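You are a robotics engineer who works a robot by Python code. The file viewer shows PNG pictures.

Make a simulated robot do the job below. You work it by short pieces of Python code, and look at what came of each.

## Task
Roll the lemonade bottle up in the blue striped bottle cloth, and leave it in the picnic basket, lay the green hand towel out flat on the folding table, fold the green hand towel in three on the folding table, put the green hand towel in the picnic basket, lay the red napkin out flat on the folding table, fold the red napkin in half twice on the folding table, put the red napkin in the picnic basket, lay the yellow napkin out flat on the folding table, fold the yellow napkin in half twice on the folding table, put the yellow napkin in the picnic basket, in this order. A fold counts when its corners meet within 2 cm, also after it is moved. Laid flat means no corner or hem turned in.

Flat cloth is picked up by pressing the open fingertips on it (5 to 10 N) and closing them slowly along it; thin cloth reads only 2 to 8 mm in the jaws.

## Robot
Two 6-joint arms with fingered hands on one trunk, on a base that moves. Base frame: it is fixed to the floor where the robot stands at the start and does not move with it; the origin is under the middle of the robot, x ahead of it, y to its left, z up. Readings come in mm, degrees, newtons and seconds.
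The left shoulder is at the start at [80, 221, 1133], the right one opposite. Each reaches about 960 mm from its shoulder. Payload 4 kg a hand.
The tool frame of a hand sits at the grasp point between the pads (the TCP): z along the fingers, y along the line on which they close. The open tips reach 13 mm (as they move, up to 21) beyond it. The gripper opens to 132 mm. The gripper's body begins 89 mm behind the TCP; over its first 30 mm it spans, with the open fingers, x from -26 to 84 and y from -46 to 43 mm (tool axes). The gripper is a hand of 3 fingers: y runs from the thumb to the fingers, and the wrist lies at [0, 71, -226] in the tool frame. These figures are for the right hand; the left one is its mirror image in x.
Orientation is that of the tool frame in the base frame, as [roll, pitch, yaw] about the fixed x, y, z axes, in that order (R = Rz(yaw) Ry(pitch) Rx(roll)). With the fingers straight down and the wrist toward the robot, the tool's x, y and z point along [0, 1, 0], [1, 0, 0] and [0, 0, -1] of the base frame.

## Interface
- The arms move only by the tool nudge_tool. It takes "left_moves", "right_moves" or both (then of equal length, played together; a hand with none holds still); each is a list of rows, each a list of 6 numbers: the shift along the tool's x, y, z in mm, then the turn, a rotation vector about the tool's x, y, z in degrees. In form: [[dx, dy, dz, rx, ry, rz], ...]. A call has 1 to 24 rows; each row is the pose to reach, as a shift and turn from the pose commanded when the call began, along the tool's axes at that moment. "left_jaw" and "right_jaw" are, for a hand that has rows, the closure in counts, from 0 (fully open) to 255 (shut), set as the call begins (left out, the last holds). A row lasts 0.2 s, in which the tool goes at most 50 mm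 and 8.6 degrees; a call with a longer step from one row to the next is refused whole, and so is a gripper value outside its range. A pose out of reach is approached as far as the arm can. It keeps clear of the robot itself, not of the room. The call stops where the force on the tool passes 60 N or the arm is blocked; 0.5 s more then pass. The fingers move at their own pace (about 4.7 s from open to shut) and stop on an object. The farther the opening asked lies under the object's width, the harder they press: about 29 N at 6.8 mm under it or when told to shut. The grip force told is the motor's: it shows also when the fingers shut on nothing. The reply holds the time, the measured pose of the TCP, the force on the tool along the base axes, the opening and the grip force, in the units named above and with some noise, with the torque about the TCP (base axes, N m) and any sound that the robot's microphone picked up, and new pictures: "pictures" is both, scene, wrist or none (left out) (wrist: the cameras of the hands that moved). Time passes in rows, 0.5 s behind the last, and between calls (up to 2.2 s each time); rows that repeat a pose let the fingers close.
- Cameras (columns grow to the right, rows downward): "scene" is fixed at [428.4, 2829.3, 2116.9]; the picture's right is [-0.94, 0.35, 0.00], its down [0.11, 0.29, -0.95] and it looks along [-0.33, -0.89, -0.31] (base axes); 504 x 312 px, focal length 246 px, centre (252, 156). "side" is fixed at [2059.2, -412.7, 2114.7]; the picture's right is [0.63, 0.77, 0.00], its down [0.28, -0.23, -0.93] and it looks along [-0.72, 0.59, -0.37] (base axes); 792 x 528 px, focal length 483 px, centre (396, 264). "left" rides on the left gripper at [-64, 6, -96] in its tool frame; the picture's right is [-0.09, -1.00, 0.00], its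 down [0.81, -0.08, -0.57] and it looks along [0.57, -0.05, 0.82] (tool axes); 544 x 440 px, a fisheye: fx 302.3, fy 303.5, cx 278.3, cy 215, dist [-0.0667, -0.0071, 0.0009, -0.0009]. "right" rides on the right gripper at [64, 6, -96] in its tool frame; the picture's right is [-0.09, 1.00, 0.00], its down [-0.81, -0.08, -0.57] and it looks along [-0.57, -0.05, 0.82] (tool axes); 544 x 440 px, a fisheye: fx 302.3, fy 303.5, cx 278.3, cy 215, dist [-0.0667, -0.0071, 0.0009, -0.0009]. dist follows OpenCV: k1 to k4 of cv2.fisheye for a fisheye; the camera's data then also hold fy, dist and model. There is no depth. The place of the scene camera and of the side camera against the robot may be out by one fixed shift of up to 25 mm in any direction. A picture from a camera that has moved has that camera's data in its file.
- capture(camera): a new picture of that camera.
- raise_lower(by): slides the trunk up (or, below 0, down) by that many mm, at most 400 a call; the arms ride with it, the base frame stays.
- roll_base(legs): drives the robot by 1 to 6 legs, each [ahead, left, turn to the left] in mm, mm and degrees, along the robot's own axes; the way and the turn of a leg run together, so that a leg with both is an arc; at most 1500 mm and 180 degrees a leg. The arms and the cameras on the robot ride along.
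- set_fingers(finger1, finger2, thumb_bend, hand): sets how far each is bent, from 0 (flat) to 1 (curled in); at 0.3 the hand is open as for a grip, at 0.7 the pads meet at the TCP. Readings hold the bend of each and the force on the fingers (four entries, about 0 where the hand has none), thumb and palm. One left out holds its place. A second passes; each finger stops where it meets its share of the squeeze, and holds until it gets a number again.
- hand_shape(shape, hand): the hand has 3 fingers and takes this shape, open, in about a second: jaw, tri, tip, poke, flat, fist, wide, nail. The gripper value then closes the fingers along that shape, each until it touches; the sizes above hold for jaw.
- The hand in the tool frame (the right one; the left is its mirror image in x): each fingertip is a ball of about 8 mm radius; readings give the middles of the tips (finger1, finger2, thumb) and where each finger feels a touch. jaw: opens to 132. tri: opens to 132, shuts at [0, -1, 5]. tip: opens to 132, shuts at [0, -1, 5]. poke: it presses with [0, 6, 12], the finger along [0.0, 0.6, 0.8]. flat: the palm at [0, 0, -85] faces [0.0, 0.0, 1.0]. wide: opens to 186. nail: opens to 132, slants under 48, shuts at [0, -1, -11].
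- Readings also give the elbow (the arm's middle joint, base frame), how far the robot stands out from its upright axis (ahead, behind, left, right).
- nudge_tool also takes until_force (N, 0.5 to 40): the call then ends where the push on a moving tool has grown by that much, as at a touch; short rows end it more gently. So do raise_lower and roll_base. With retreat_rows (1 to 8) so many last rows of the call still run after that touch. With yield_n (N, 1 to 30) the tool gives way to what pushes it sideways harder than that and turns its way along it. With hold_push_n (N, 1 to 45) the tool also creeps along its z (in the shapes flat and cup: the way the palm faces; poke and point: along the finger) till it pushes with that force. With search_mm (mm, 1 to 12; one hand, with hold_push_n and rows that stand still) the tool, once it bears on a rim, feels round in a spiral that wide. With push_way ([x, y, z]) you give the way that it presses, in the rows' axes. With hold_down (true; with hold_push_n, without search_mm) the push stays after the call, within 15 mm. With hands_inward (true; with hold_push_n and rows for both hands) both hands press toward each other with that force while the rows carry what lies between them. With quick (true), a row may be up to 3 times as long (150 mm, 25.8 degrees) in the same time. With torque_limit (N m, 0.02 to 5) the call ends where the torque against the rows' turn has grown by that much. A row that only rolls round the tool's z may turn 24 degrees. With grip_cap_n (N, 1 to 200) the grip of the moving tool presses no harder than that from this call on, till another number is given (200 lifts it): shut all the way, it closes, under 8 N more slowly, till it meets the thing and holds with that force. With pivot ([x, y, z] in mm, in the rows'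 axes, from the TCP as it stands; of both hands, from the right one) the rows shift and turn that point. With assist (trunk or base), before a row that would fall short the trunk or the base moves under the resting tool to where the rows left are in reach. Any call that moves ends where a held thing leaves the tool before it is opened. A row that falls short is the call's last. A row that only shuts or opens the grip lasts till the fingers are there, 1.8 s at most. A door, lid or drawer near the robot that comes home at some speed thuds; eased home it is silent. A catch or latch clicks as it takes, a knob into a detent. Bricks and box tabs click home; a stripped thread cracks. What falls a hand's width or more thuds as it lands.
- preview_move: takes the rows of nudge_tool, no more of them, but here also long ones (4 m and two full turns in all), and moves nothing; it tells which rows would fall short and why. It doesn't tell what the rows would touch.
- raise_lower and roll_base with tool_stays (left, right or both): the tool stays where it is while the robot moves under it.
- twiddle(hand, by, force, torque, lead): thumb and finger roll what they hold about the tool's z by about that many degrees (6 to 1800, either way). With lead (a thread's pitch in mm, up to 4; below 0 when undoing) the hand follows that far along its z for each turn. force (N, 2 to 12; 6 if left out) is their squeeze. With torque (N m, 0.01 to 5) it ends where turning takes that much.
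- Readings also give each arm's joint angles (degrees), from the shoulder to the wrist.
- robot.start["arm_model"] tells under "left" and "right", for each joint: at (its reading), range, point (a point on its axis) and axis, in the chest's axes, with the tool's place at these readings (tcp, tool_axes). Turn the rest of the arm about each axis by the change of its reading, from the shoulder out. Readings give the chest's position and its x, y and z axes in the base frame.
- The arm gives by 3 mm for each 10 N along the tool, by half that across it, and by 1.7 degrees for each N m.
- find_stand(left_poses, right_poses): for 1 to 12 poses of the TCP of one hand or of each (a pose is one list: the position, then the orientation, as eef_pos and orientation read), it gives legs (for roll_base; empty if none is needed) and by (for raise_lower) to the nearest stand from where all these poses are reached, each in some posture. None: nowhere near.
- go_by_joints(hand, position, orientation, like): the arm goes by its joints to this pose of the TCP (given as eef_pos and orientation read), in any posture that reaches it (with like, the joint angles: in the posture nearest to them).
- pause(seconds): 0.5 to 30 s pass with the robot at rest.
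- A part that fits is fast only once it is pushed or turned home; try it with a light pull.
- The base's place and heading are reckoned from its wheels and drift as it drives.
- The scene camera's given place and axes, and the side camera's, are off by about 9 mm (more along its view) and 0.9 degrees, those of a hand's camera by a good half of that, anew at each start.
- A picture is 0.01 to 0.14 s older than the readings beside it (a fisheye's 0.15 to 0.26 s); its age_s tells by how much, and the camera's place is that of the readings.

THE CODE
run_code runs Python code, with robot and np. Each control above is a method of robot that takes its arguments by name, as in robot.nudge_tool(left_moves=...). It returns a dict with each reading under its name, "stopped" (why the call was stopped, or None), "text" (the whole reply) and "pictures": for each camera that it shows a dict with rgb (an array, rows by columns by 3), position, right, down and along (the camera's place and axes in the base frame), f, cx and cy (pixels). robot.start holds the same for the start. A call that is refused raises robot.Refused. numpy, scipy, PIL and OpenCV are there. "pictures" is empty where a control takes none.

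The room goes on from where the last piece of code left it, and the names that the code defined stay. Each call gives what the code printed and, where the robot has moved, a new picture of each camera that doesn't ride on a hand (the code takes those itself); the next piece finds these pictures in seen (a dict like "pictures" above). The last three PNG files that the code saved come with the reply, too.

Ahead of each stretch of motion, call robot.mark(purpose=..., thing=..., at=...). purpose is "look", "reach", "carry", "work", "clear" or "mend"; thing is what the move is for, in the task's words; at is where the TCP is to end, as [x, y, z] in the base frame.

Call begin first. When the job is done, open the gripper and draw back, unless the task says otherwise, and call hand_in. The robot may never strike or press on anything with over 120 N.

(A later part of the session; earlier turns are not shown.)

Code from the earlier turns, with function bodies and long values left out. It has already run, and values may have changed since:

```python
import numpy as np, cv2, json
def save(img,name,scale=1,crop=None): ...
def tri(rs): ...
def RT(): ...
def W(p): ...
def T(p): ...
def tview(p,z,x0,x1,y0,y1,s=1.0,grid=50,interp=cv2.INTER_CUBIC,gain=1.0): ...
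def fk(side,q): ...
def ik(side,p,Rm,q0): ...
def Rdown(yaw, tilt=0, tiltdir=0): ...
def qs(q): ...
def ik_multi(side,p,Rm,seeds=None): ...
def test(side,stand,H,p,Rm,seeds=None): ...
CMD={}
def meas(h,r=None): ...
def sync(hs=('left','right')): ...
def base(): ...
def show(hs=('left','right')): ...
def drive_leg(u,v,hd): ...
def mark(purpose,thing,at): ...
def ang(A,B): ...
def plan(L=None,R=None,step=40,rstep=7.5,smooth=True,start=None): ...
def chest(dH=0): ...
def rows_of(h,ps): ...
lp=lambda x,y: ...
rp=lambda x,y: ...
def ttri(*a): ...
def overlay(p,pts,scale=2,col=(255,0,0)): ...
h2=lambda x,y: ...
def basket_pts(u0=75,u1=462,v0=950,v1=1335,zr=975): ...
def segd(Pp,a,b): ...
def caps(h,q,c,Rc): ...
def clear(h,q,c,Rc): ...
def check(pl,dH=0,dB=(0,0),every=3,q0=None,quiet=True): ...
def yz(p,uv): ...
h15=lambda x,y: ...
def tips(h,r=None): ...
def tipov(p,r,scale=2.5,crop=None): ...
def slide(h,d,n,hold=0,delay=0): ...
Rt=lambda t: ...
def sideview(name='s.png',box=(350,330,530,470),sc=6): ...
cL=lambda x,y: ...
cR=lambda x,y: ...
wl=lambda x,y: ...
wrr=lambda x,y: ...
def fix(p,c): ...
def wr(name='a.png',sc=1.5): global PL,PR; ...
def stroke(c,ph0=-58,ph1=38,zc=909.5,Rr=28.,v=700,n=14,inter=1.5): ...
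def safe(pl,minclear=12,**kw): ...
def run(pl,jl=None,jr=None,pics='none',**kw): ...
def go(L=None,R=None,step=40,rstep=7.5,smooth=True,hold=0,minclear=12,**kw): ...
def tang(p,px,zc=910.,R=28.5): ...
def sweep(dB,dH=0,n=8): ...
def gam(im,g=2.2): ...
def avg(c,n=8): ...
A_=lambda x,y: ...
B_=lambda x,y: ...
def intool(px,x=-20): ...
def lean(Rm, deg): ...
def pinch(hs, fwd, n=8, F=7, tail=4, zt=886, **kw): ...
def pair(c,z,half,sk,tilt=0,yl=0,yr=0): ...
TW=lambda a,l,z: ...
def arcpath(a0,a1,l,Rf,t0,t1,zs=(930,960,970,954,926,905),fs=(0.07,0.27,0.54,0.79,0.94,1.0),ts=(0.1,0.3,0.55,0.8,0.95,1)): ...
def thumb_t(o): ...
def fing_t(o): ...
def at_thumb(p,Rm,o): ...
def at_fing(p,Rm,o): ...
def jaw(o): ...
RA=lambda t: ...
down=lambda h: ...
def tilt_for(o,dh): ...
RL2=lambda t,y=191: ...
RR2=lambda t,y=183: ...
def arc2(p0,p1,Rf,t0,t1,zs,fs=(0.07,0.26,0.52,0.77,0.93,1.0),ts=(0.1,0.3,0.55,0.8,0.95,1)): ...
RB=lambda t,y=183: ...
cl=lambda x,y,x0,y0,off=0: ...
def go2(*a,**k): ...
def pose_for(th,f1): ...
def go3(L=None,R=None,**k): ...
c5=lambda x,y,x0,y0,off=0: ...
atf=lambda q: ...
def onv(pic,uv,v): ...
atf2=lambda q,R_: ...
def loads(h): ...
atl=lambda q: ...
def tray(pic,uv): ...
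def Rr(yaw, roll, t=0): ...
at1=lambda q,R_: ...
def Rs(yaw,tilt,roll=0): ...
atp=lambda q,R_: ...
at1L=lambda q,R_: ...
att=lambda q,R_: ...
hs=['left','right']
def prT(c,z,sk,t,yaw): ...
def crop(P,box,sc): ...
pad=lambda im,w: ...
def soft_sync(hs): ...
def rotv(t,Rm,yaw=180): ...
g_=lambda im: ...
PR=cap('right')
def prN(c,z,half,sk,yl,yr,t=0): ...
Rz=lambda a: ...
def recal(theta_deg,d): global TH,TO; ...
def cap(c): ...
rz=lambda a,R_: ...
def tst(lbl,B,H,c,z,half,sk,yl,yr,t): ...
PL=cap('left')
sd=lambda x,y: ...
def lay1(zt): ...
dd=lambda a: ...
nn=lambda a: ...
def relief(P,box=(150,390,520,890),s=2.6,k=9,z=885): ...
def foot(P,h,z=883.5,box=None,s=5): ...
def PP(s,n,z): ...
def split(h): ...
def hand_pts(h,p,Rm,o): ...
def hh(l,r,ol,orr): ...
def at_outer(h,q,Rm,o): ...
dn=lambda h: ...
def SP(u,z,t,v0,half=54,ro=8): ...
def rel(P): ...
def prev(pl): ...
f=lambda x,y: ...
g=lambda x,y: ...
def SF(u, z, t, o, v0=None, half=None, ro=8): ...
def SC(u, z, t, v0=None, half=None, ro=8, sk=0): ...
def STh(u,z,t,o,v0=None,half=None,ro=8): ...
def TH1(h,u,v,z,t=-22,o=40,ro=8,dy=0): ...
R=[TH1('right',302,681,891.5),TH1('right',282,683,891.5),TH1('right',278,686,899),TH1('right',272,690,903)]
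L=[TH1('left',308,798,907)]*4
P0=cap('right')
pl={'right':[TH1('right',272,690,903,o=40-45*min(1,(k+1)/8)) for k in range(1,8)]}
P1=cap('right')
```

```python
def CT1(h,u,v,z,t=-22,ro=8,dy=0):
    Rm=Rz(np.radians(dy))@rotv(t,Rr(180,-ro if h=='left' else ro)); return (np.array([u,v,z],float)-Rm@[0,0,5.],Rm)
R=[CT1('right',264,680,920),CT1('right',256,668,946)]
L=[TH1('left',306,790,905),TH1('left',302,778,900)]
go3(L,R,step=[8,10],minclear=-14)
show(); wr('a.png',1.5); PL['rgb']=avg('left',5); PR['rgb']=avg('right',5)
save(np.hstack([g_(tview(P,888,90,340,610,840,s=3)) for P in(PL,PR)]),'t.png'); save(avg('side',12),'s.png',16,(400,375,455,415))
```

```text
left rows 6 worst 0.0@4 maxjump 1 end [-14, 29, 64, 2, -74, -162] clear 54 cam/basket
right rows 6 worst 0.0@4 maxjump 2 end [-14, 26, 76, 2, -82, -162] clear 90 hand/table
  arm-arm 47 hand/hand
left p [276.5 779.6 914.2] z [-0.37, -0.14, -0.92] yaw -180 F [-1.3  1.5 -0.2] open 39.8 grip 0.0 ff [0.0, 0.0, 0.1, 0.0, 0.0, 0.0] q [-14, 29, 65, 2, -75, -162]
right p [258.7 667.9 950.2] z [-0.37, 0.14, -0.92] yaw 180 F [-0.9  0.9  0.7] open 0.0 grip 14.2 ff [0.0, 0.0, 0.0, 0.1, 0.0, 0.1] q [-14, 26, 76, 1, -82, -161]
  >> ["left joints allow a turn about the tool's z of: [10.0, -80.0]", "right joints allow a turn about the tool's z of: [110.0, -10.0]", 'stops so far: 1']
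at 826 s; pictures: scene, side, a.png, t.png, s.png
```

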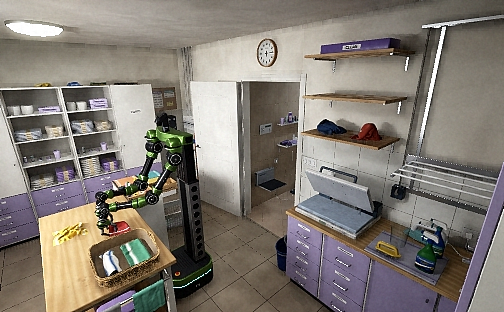

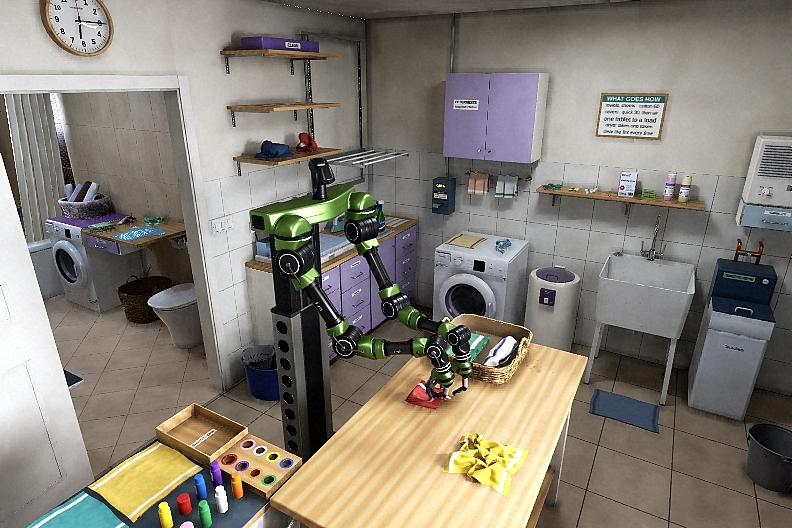

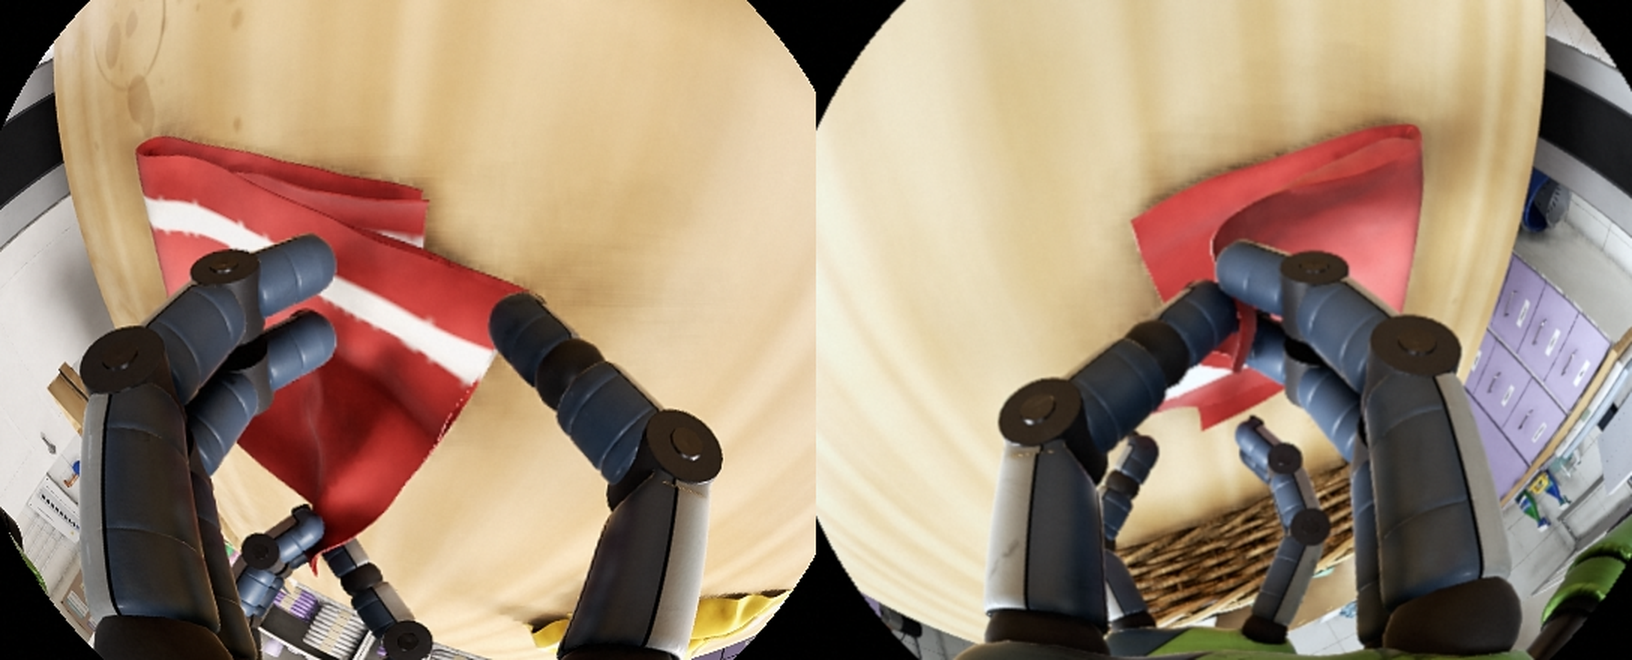

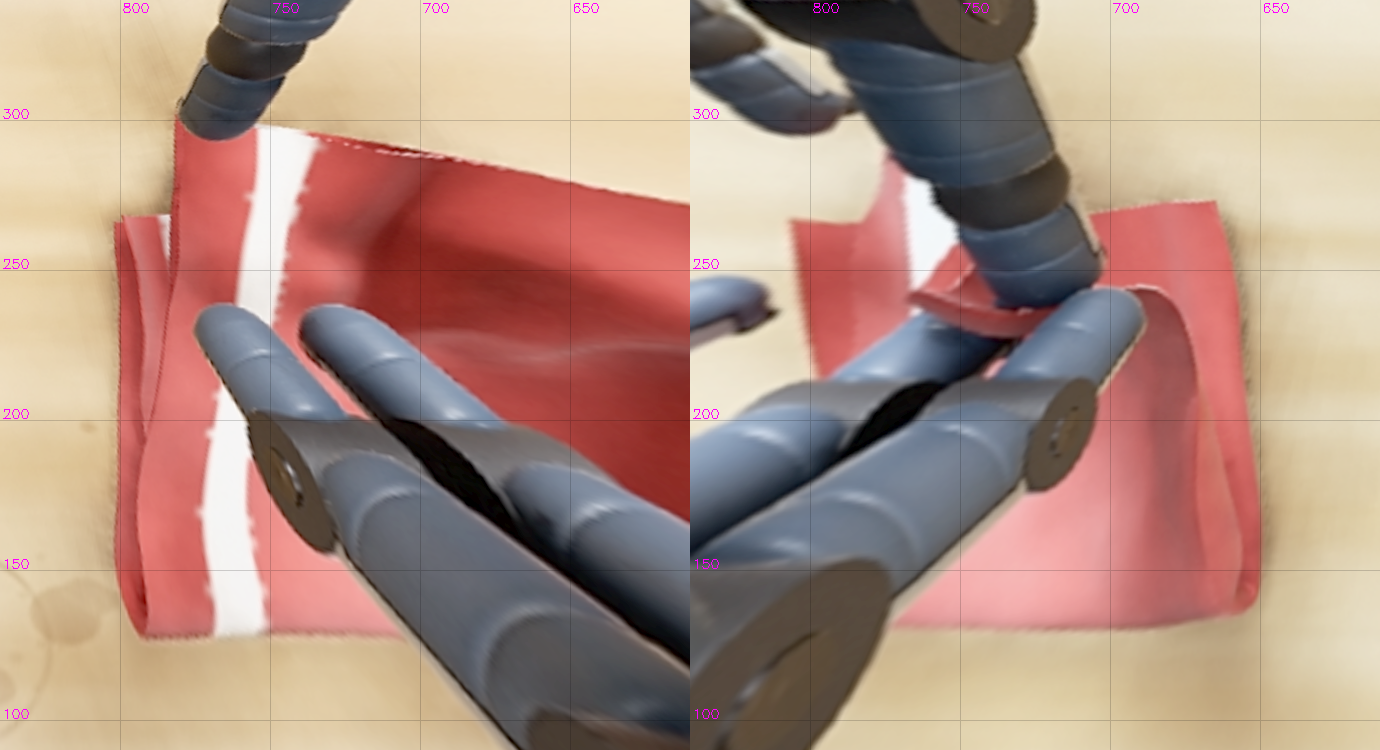

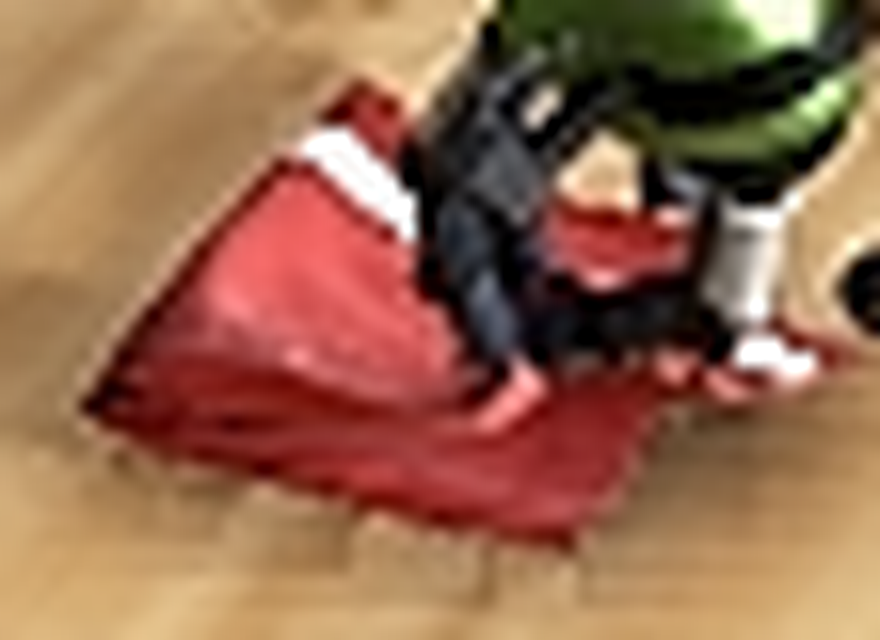

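```python
R=[CT1('right',255,667,949,ro=11),CT1('right',254,666,951,ro=14),CT1('right',254,666,951,ro=14),CT1('right',254,666,951,ro=14),CT1('right',254,666,951,ro=14)]
L=[TH1('left',309,772,901,ro=11),TH1('left',309,750,892,ro=14),TH1('left',287,750,891.3,ro=14),TH1('left',282,752,897,ro=14),TH1('left',279,758,901,ro=14)]
print([round(hh(l,r,40,0)) for l,r in zip(L,R)])
go3(L,R,step=[6,8,5,3,3],rstep=3,minclear=-14)
show(); wr('a.png',1.5); print(tips('left').round(1))
```

```text
[64, 47, 49, 51, 56]
left rows 15 worst 0.0@5 maxjump 2 end [-14, 25, 71, 6, -75, -159] clear 66 cam/basket
right rows 15 worst 0.0@1 maxjump 2 end [-11, 24, 78, 7, -82, -161] clear 128 hand/table
  arm-arm 53 hand/hand
left p [253.8 759.1 915.6] z [-0.37, -0.24, -0.9] yaw 180 F [-1.4  1.1 -0.6] open 39.8 grip 0.0 ff [0.0, 0.1, 0.0, 0.0, 0.0, 0.1] q [-14, 24, 72, 6, -75, -159]
right p [257.1 665.1 955.5] z [-0.37, 0.24, -0.9] yaw 180 F [-0.2  1.   1.4] open 0.0 grip 14.3 ff [0.2, 0.0, 0.1, 0.0, 0.0, 0.1] q [-12, 24, 78, 7, -82, -160]
  >> ["left joints allow a turn about the tool's z of: [10.0, -100.0]", "right joints allow a turn about the tool's z of: [90.0, -10.0]", 'stops so far: 1']
[[225.2 769.8 918.6]
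 [226.9 745.6 924.3]
 [278.6 758.2 901.6]]
at 829 s; pictures: scene, side, a.png
```

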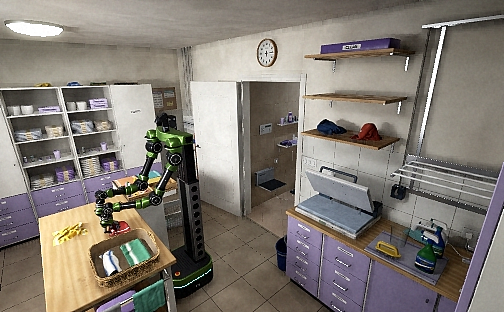

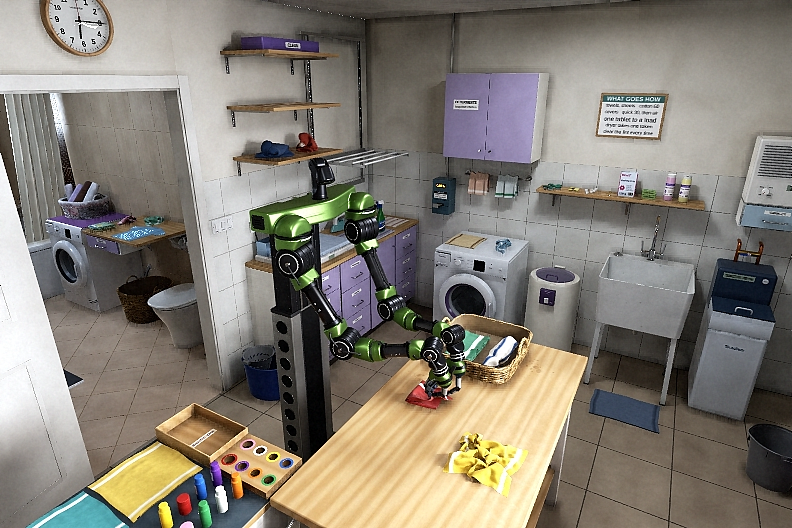

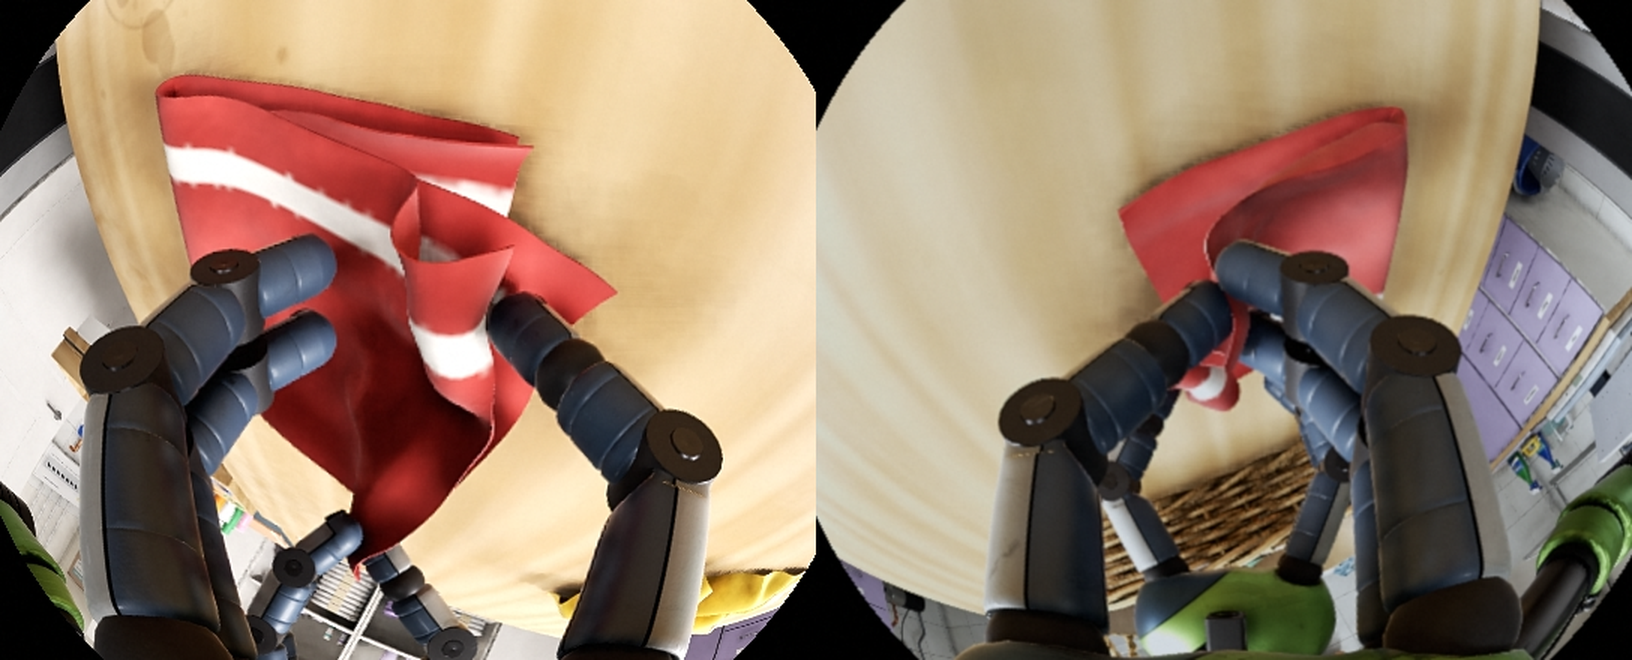

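```python
L=[TH1('left',290,755,897,ro=14),TH1('left',314,754,896,ro=14),TH1('left',318,756,896,ro=14),TH1('left',318,758,896,ro=14)]
R=[CT1('right',254,666,951,ro=14)]*2+[CT1('right',240,672,975,-18,ro=14),CT1('right',222,680,998,-12,ro=14)]
go3(L,R,step=[4,7,10,10],rstep=3,minclear=-14)
show(); wr('a.png',1.5); save(avg('side',12),'s.png',14,(395,360,460,415))
```

```text
left rows 13 worst 0.0@1 maxjump 3 end [-13, 32, 58, 7, -70, -161] clear 73 cam/basket
right rows 13 worst 0.0@2 maxjump 4 end [-15, 15, 99, 3, -84, -158] clear 129 hand/table
  arm-arm 57 hand/hand
left p [292.5 759.7 910.6] z [-0.37, -0.24, -0.9] yaw 180 F [-1.8  1.   0.3] open 39.8 grip 0.0 ff [0.1, 0.1, 0.0, 0.1, 0.1, 0.0] q [-13, 32, 59, 7, -70, -161]
right p [ 224.   679.1 1003. ] z [-0.21, 0.25, -0.95] yaw 180 F [-0.   0.2  0. ] open 0.0 grip 14.2 ff [0.0, 0.0, 0.0, 0.0, 0.0, 0.0] q [-15, 15, 99, 3, -85, -158]
  >> ["left joints allow a turn about the tool's z of: [10.0, -70.0]", "right joints allow a turn about the tool's z of: [70.0, -10.0]", 'stops so far: 1']
at 832 s; pictures: scene, side, a.png, s.png
```

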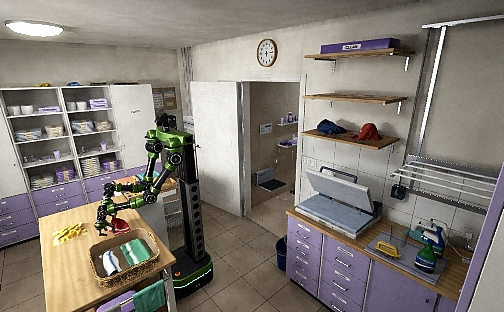

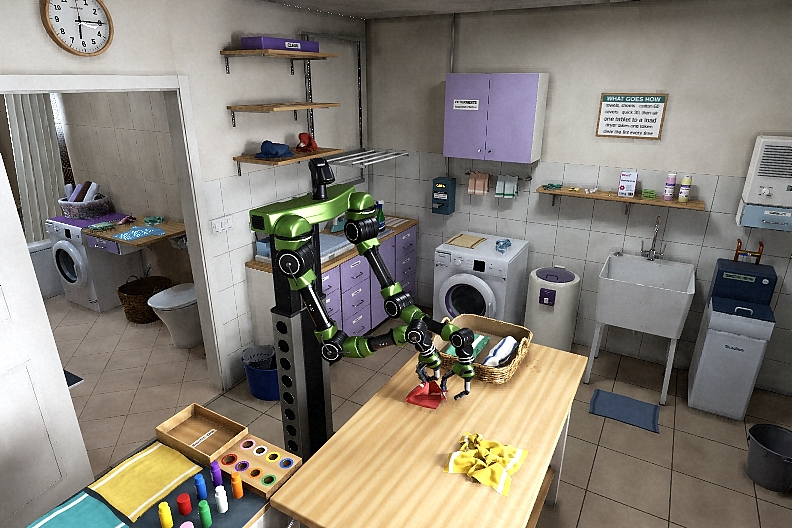

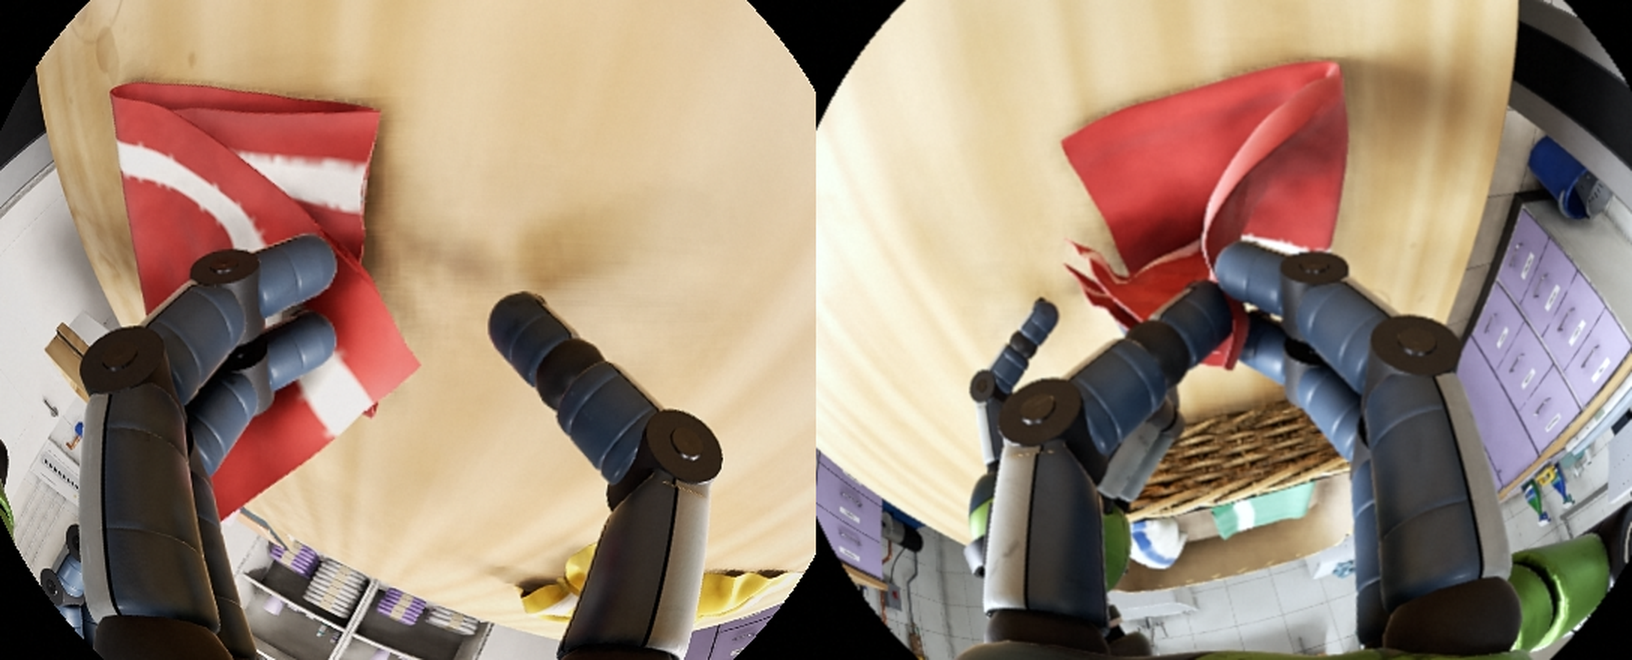

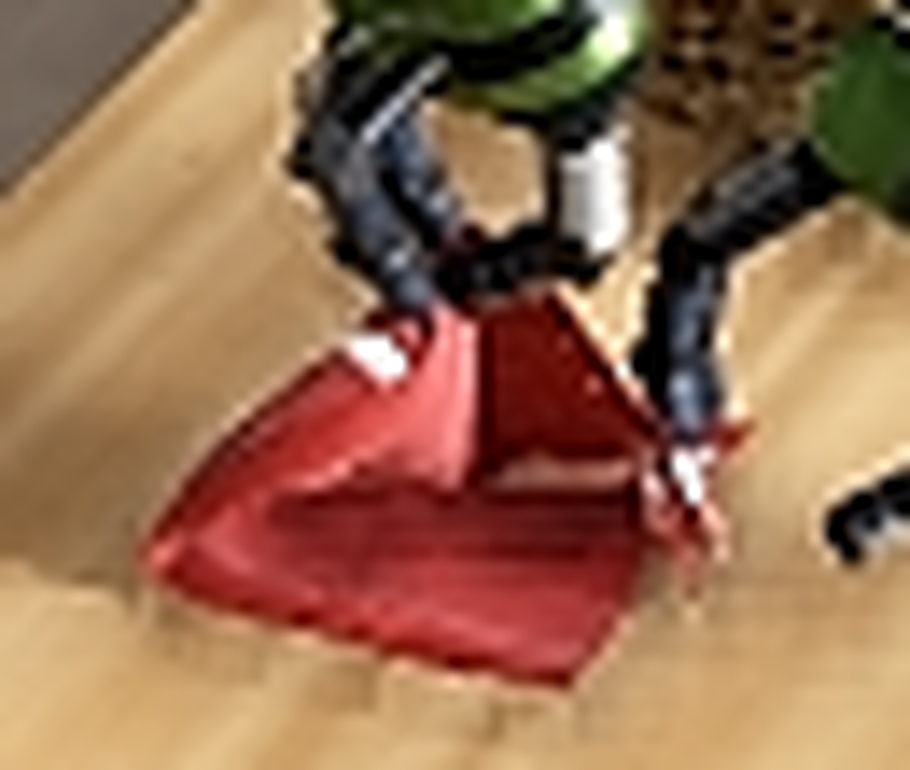

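```python
PL['rgb']=avg('left',5); PR['rgb']=avg('right',5)
for a in((420,368),(373,417)):
    for b in((1068,240),(1064,264)): print(a,b,ttri((PL,f(*a)),(PR,g(*b))))
print('lower',ttri((PL,f(381,112)),(PL,f(381,112)),(PR,g(1300,250))))
save(np.hstack([g_(crop(PL,(170,130,300,340),5)),g_(crop(PR,(140,80,300,290),5))]),'b.png')
print(tips('left').round(1),tips('right').round(1))
```

```text
(420, 368) (1068, 240) (array([290.7, 717.4, 893.3]), array([2.7, 2.7]))
(420, 368) (1064, 264) (array([294.1, 726.8, 900.2]), array([0.9, 0.9]))
(373, 417) (1068, 240) (array([283.7, 704.6, 912.3]), array([1.1, 1.1]))
(373, 417) (1064, 264) (array([287.3, 714. , 917.3]), array([0.4, 0.4]))
lower (array([214.2, 778.5, 845.4]), array([31.5, 31.5, 63. ]))
[[263.8 770.4 913.6]
 [265.6 746.2 919.3]
 [317.2 758.7 896.6]] [[ 218.5  669.2  994.7]
 [ 218.8  692.2 1000.1]
 [ 229.6  679.8  997.9]]
at 832 s; pictures: b.png
```

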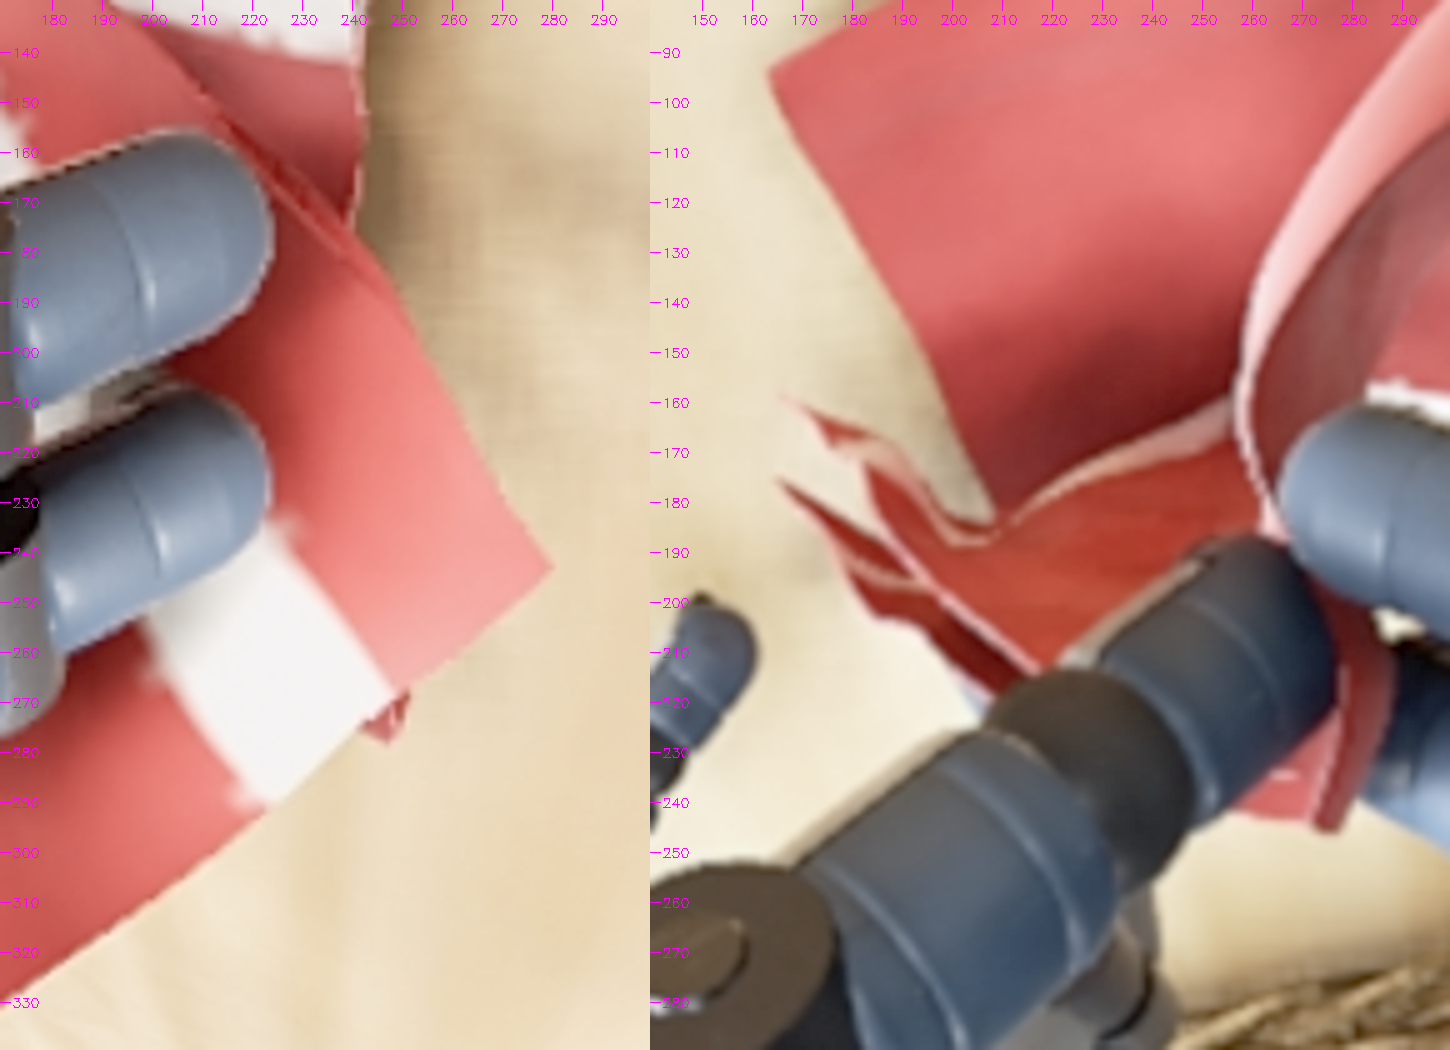

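```python
Rh=CT1('right',248,667,968,-22,ro=24)
L=[TH1('left',322,762,915,-24,56,14),TH1('left',316,740,908,-30,56,16),TH1('left',308,722,894,-32,56,18)]
R=[CT1('right',230,676,991,-14,ro=17),CT1('right',242,670,977,-19,ro=22),Rh]
L2=[TH1('left',279,721,894,-33,56,18),TH1('left',270,721,906,-34,56,18),TH1('left',261,724,924,-35,56,18),TH1('left',262,760,930,-35,56,14)]
print([round(hh(l,Rh,56,0)) for l in L+L2])
q=check(plan(L,R,step=10,rstep=4)); check(plan(L2,[Rh]*4,step=6,start={'left':L[-1],'right':Rh}),q0=q)
```

```text
[57, 36, 22, 24, 27, 32, 59]
left rows 7 worst 0.0@6 maxjump 5 end [-15, 38, 46, 11, -73, -157] clear 74 cam/basket
right rows 7 worst 0.0@5 maxjump 4 end [-8, 21, 83, 15, -82, -159] clear 137 cam/table
  arm-arm 63 hand/hand
left rows 17 worst 0.0@11 maxjump 3 end [-13, 30, 67, 9, -89, -158] clear 79 hand/table
right rows 17 worst 0.0@0 maxjump 0 end [-8, 21, 83, 15, -82, -159] clear 137 cam/table
  arm-arm 50 hand/hand
at 832 s; pictures: none, as the robot has not moved
```

```python
mark('mend','red napkin',L[-1][0])
go3(L,R,step=10,rstep=4,minclear=-14,jl=jaw(56))
show(); wr('a.png',1.5); save(avg('side',12),'s.png',14,(395,360,460,415))
```

```text
left rows 7 worst 0.0@6 maxjump 5 end [-15, 38, 46, 11, -73, -157] clear 74 cam/basket
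right rows 7 worst 0.0@5 maxjump 4 end [-8, 21, 83, 15, -82, -159] clear 137 cam/table
  arm-arm 63 hand/hand
left p [278.8 723.3 916.7] z [-0.5, -0.31, -0.81] yaw -180 F [-1.8  1.7 -0.1] open 55.4 grip 0.0 ff [0.0, 0.0, 0.0, 0.1, 0.0, 0.1] q [-15, 38, 48, 11, -73, -157]
right p [250.9 665.1 972.1] z [-0.34, 0.4, -0.85] yaw 180 F [-0.5  0.4  0.8] open 0.0 grip 14.0 ff [0.1, 0.1, 0.0, 0.1, 0.1, 0.0] q [-8, 21, 84, 15, -82, -158]
  >> ["left joints allow a turn about the tool's z of: [10.0, -40.0]", "right joints allow a turn about the tool's z of: [80.0, -10.0]", 'stops so far: 1']
at 834 s; pictures: scene, side, a.png, s.png
```

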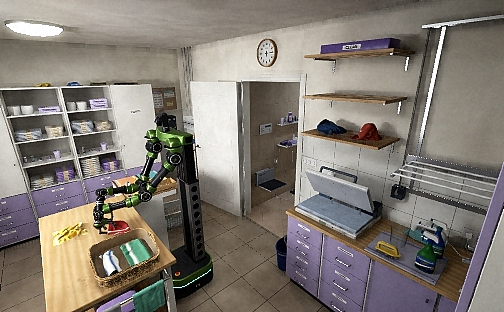

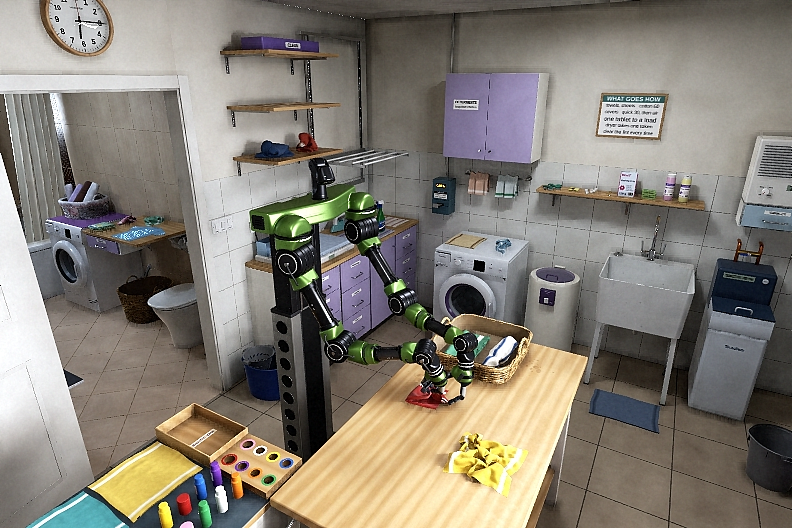

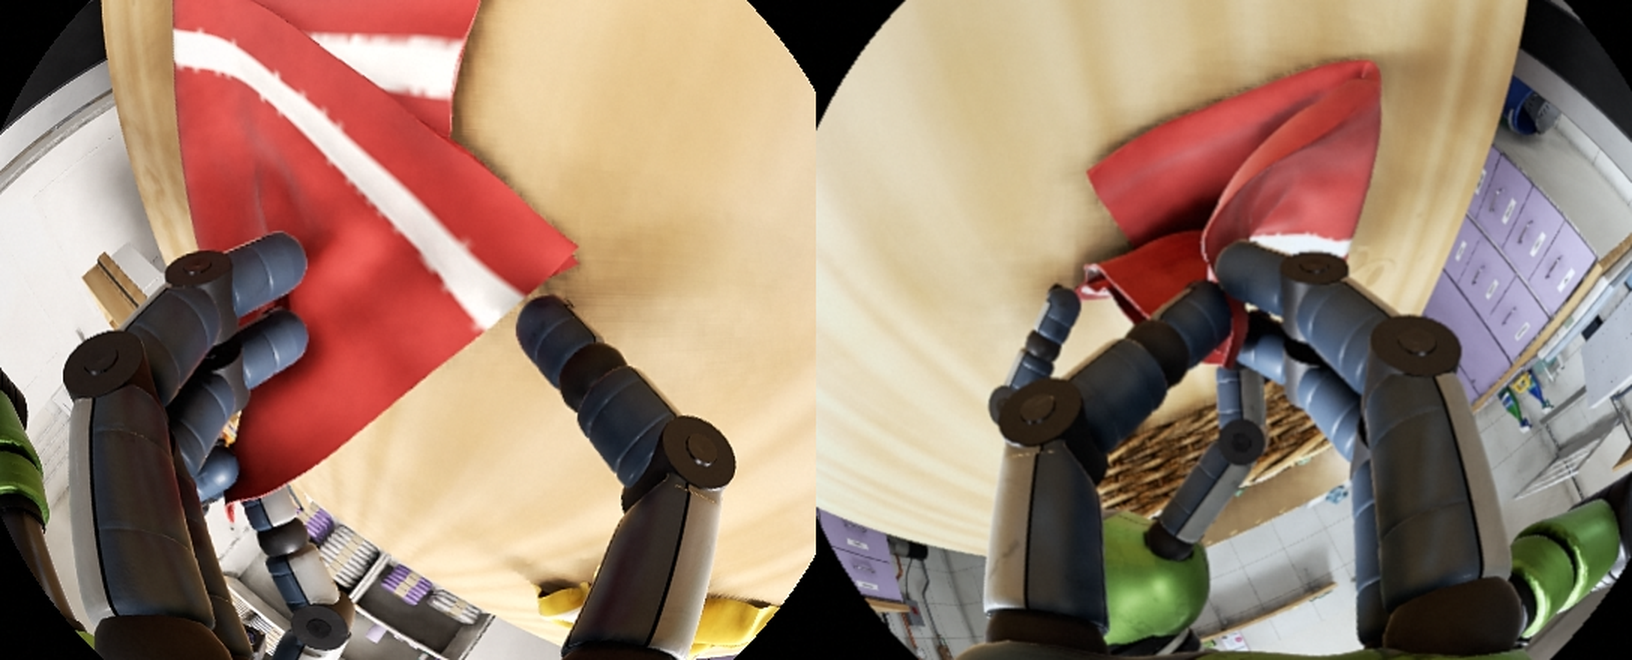

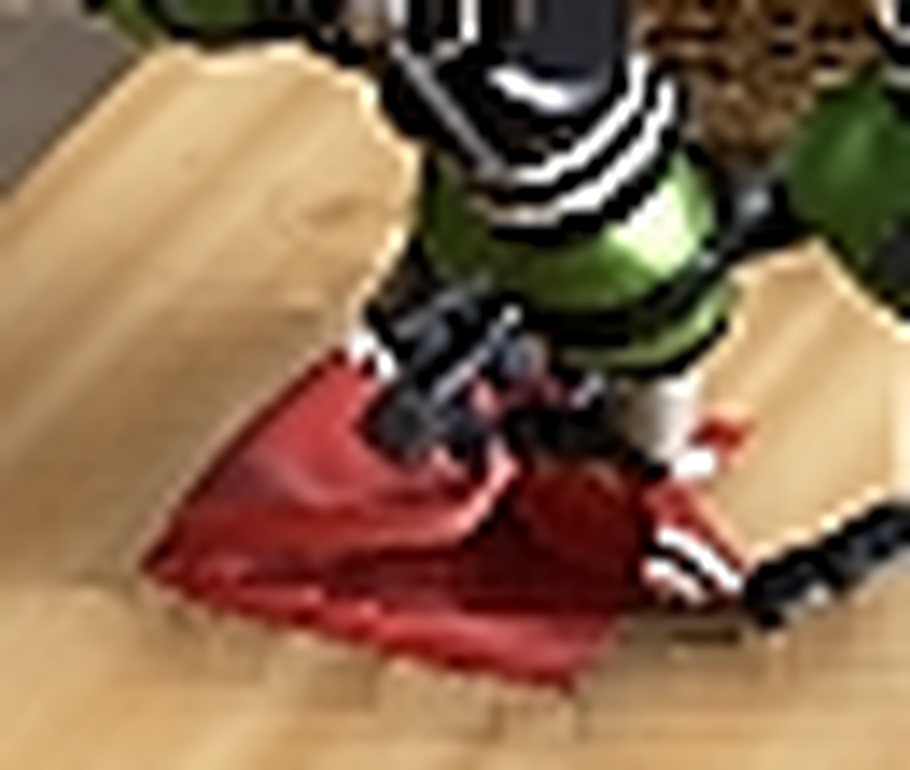

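```python
pL,RL_=CMD['left']
L=[(pL+[16,18,14],RL_),TH1('left',315,795,960,-20,56,10),TH1('left',280,800,985,-8,56,8)]
R=[CT1('right',246,666,970,-21,ro=23),CT1('right',228,664,986,-16,ro=18),CT1('right',185,662,1008,-8,ro=12)]
mark('mend','red napkin',CT1('right',-2,660,896,44)[0])
go3(L,R,step=[8,18,20],rstep=5,minclear=-14)
R=[CT1('right',128,660,1020,2,ro=9),CT1('right',55,660,990,22),CT1('right',14,660,938,36),CT1('right',-6,660,900,44)]
go3(None,R,step=[22,22,20,14],rstep=6,minclear=-30)
show(); wr('a.png',1.5); S=cap('side'); S['rgb']=avg('side',10); save(S['rgb'],'s.png',10,(365,355,460,420))
```

```text
left rows 10 worst 0.0@8 maxjump 9 end [-14, 16, 98, -2, -81, -163] clear 78 cam/basket
right rows 10 worst 0.0@3 maxjump 7 end [-16, 8, 111, 1, -85, -159] clear 138 cam/table
  arm-arm 67 hand/hand
right rows 13 worst 0.0@11 maxjump 14 end [-76, -36, 109, -90, -69, -69] clear 85 hand/table
  arm-arm 101 hand/hand
left p [243.6 801.1 994.4] z [-0.14, -0.14, -0.98] yaw 180 F [-1.   0.5 -0.2] open 55.4 grip 0.0 ff [0.0, 0.0, 0.0, 0.1, 0.0, 0.1] q [-14, 16, 98, -1, -81, -163]
right p [ -8.6 659.8 904.8] z [0.69, 0.14, -0.71] yaw 180 F [ 0.1 -0.9 -1.6] open 0.0 grip 13.8 ff [0.0, 0.0, 0.0, 0.0, 0.0, 0.0] q [-75, -36, 110, -90, -69, -69]
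  >> ["right joints allow a turn about the tool's z of: [360.0, -150.0]", 'stops so far: 1']
at 841 s; pictures: scene, side, a.png, s.png
```

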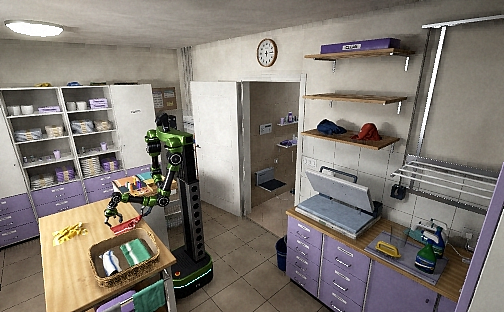

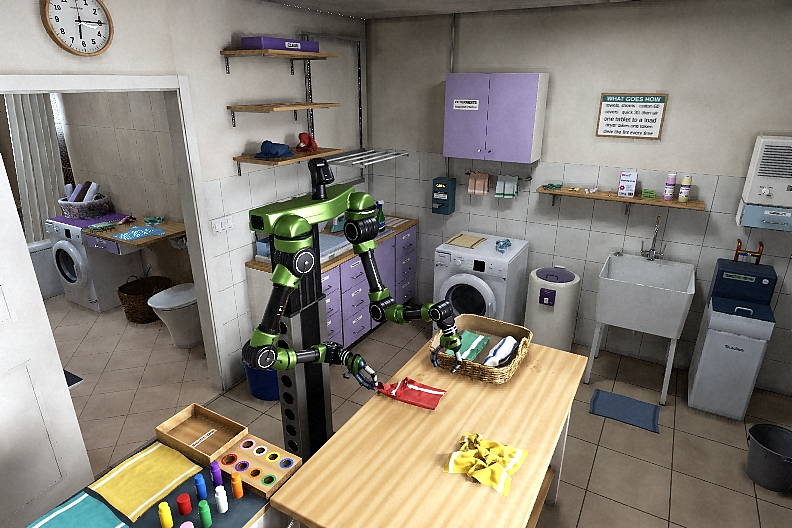

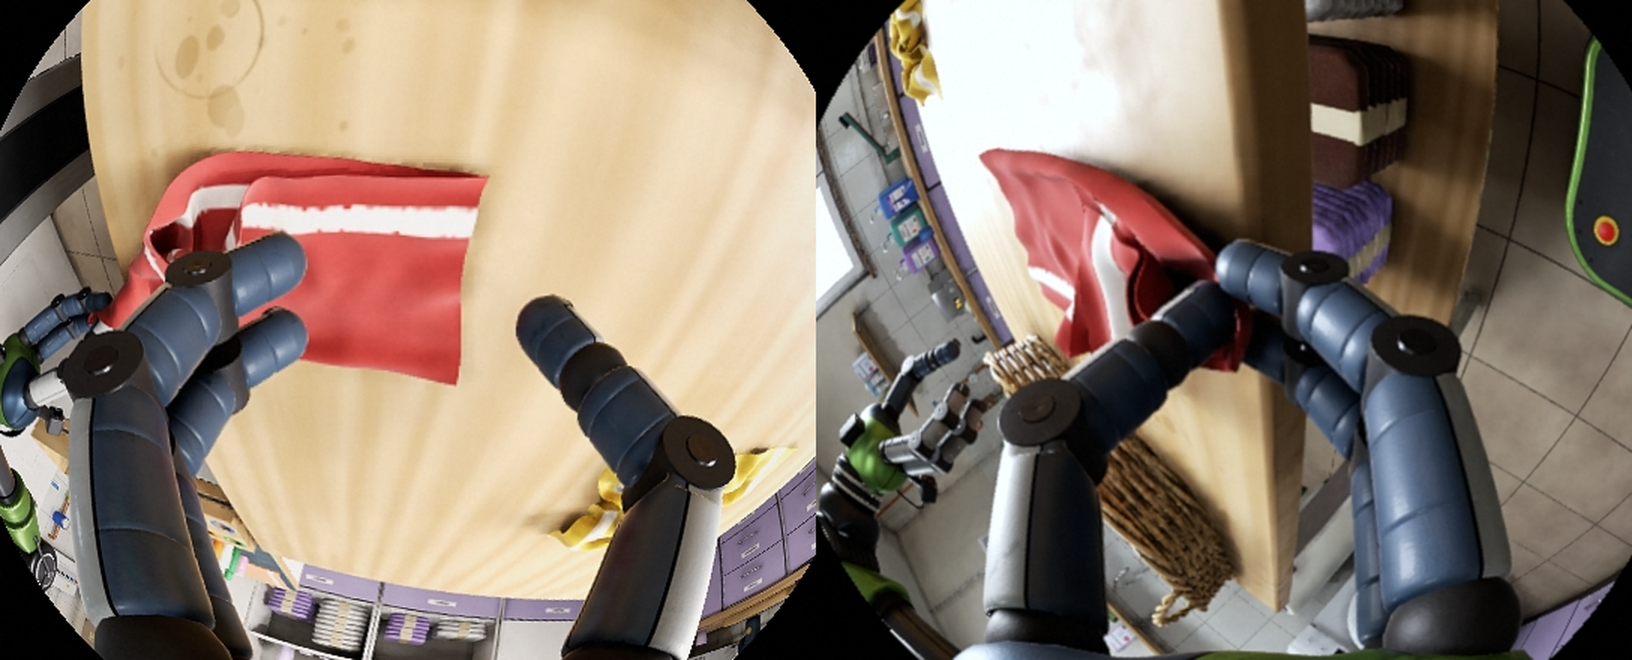

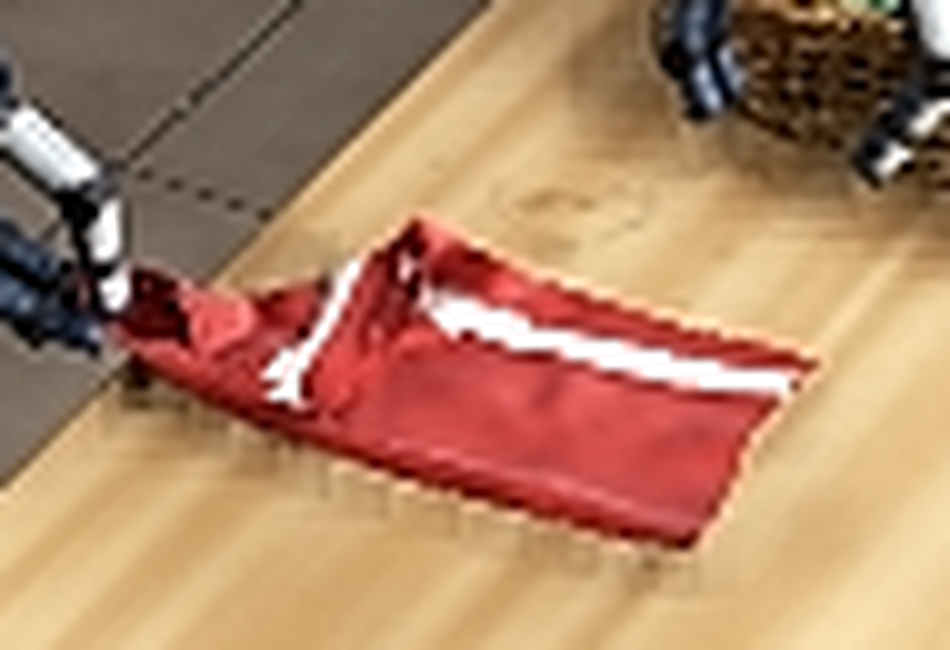

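```python
pR,RR_=CMD['right']
try: run({'right':[(pR+[-1,0,0],RR_),(pR+[-3,0,0],RR_),(pR+[-6,0,0],RR_),(pR+[-10,0,0],RR_),(pR+[-16,0,1],RR_)]},jr=jaw(30))
except RuntimeError as e: print(e)
RpL=Rr(180,-5,-1); RpR=Rr(180,5,-1)
L=[(np.r_[235,797,985],Rr(180,-7,-6)),(np.r_[215,792,965],Rr(180,-7,-4)),(np.r_[185,786,935],RpL),(np.r_[175,784,903],RpL)]
R=[(pR+[-32,0,18],RR_),(np.r_[20,655,975],rotv(28,Rr(180,8))),(np.r_[150,668,945],Rr(180,6,3)),(np.r_[175,672,905],RpR)]
pl=plan(L,R,step=[12,25,30,14]); safe(pl,-30)
mark('mend','red napkin',L[-1][0])
run({h:pl[h][:4] for h in hs}); run({h:pl[h][4:] for h in hs},jl=jaw(14),jr=jaw(14))
show(); wr('a.png',1.5)
save(np.hstack([g_(tview(P,885,-30,300,610,840,s=2.5)) for P in(PL,PR)]),'t.png')
```

```text
left rows 14 worst 0.0@7 maxjump 2 end [-22, 1, 100, -11, -63, -155] clear 65 cam/basket
right rows 14 worst 0.0@9 maxjump 16 end [-23, 1, 100, -12, -64, -154] clear 90 hand/table
  arm-arm 31 fore/fore
left p [174.3 784.8 903.1] z [-0.02, -0.09, -1.0] yaw -180 F [-0.   0.7  0.5] open 14.0 grip 0.1 ff [0.0, 0.0, 0.0, 0.0, 0.1, 0.0] q [-22, 0, 101, -11, -63, -155]
right p [176.3 673.2 904.7] z [-0.02, 0.09, -1.0] yaw 180 F [-0.  -0.3 -0.1] open 13.4 grip 0.0 ff [0.1, 0.0, 0.0, 0.1, 0.0, 0.0] q [-23, 1, 100, -12, -64, -154]
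  >> ["left joints allow a turn about the tool's z of: [10.0, -90.0]", "right joints allow a turn about the tool's z of: [90.0, -10.0]", 'stops so far: 1']
at 848 s; pictures: scene, side, a.png, t.png
```

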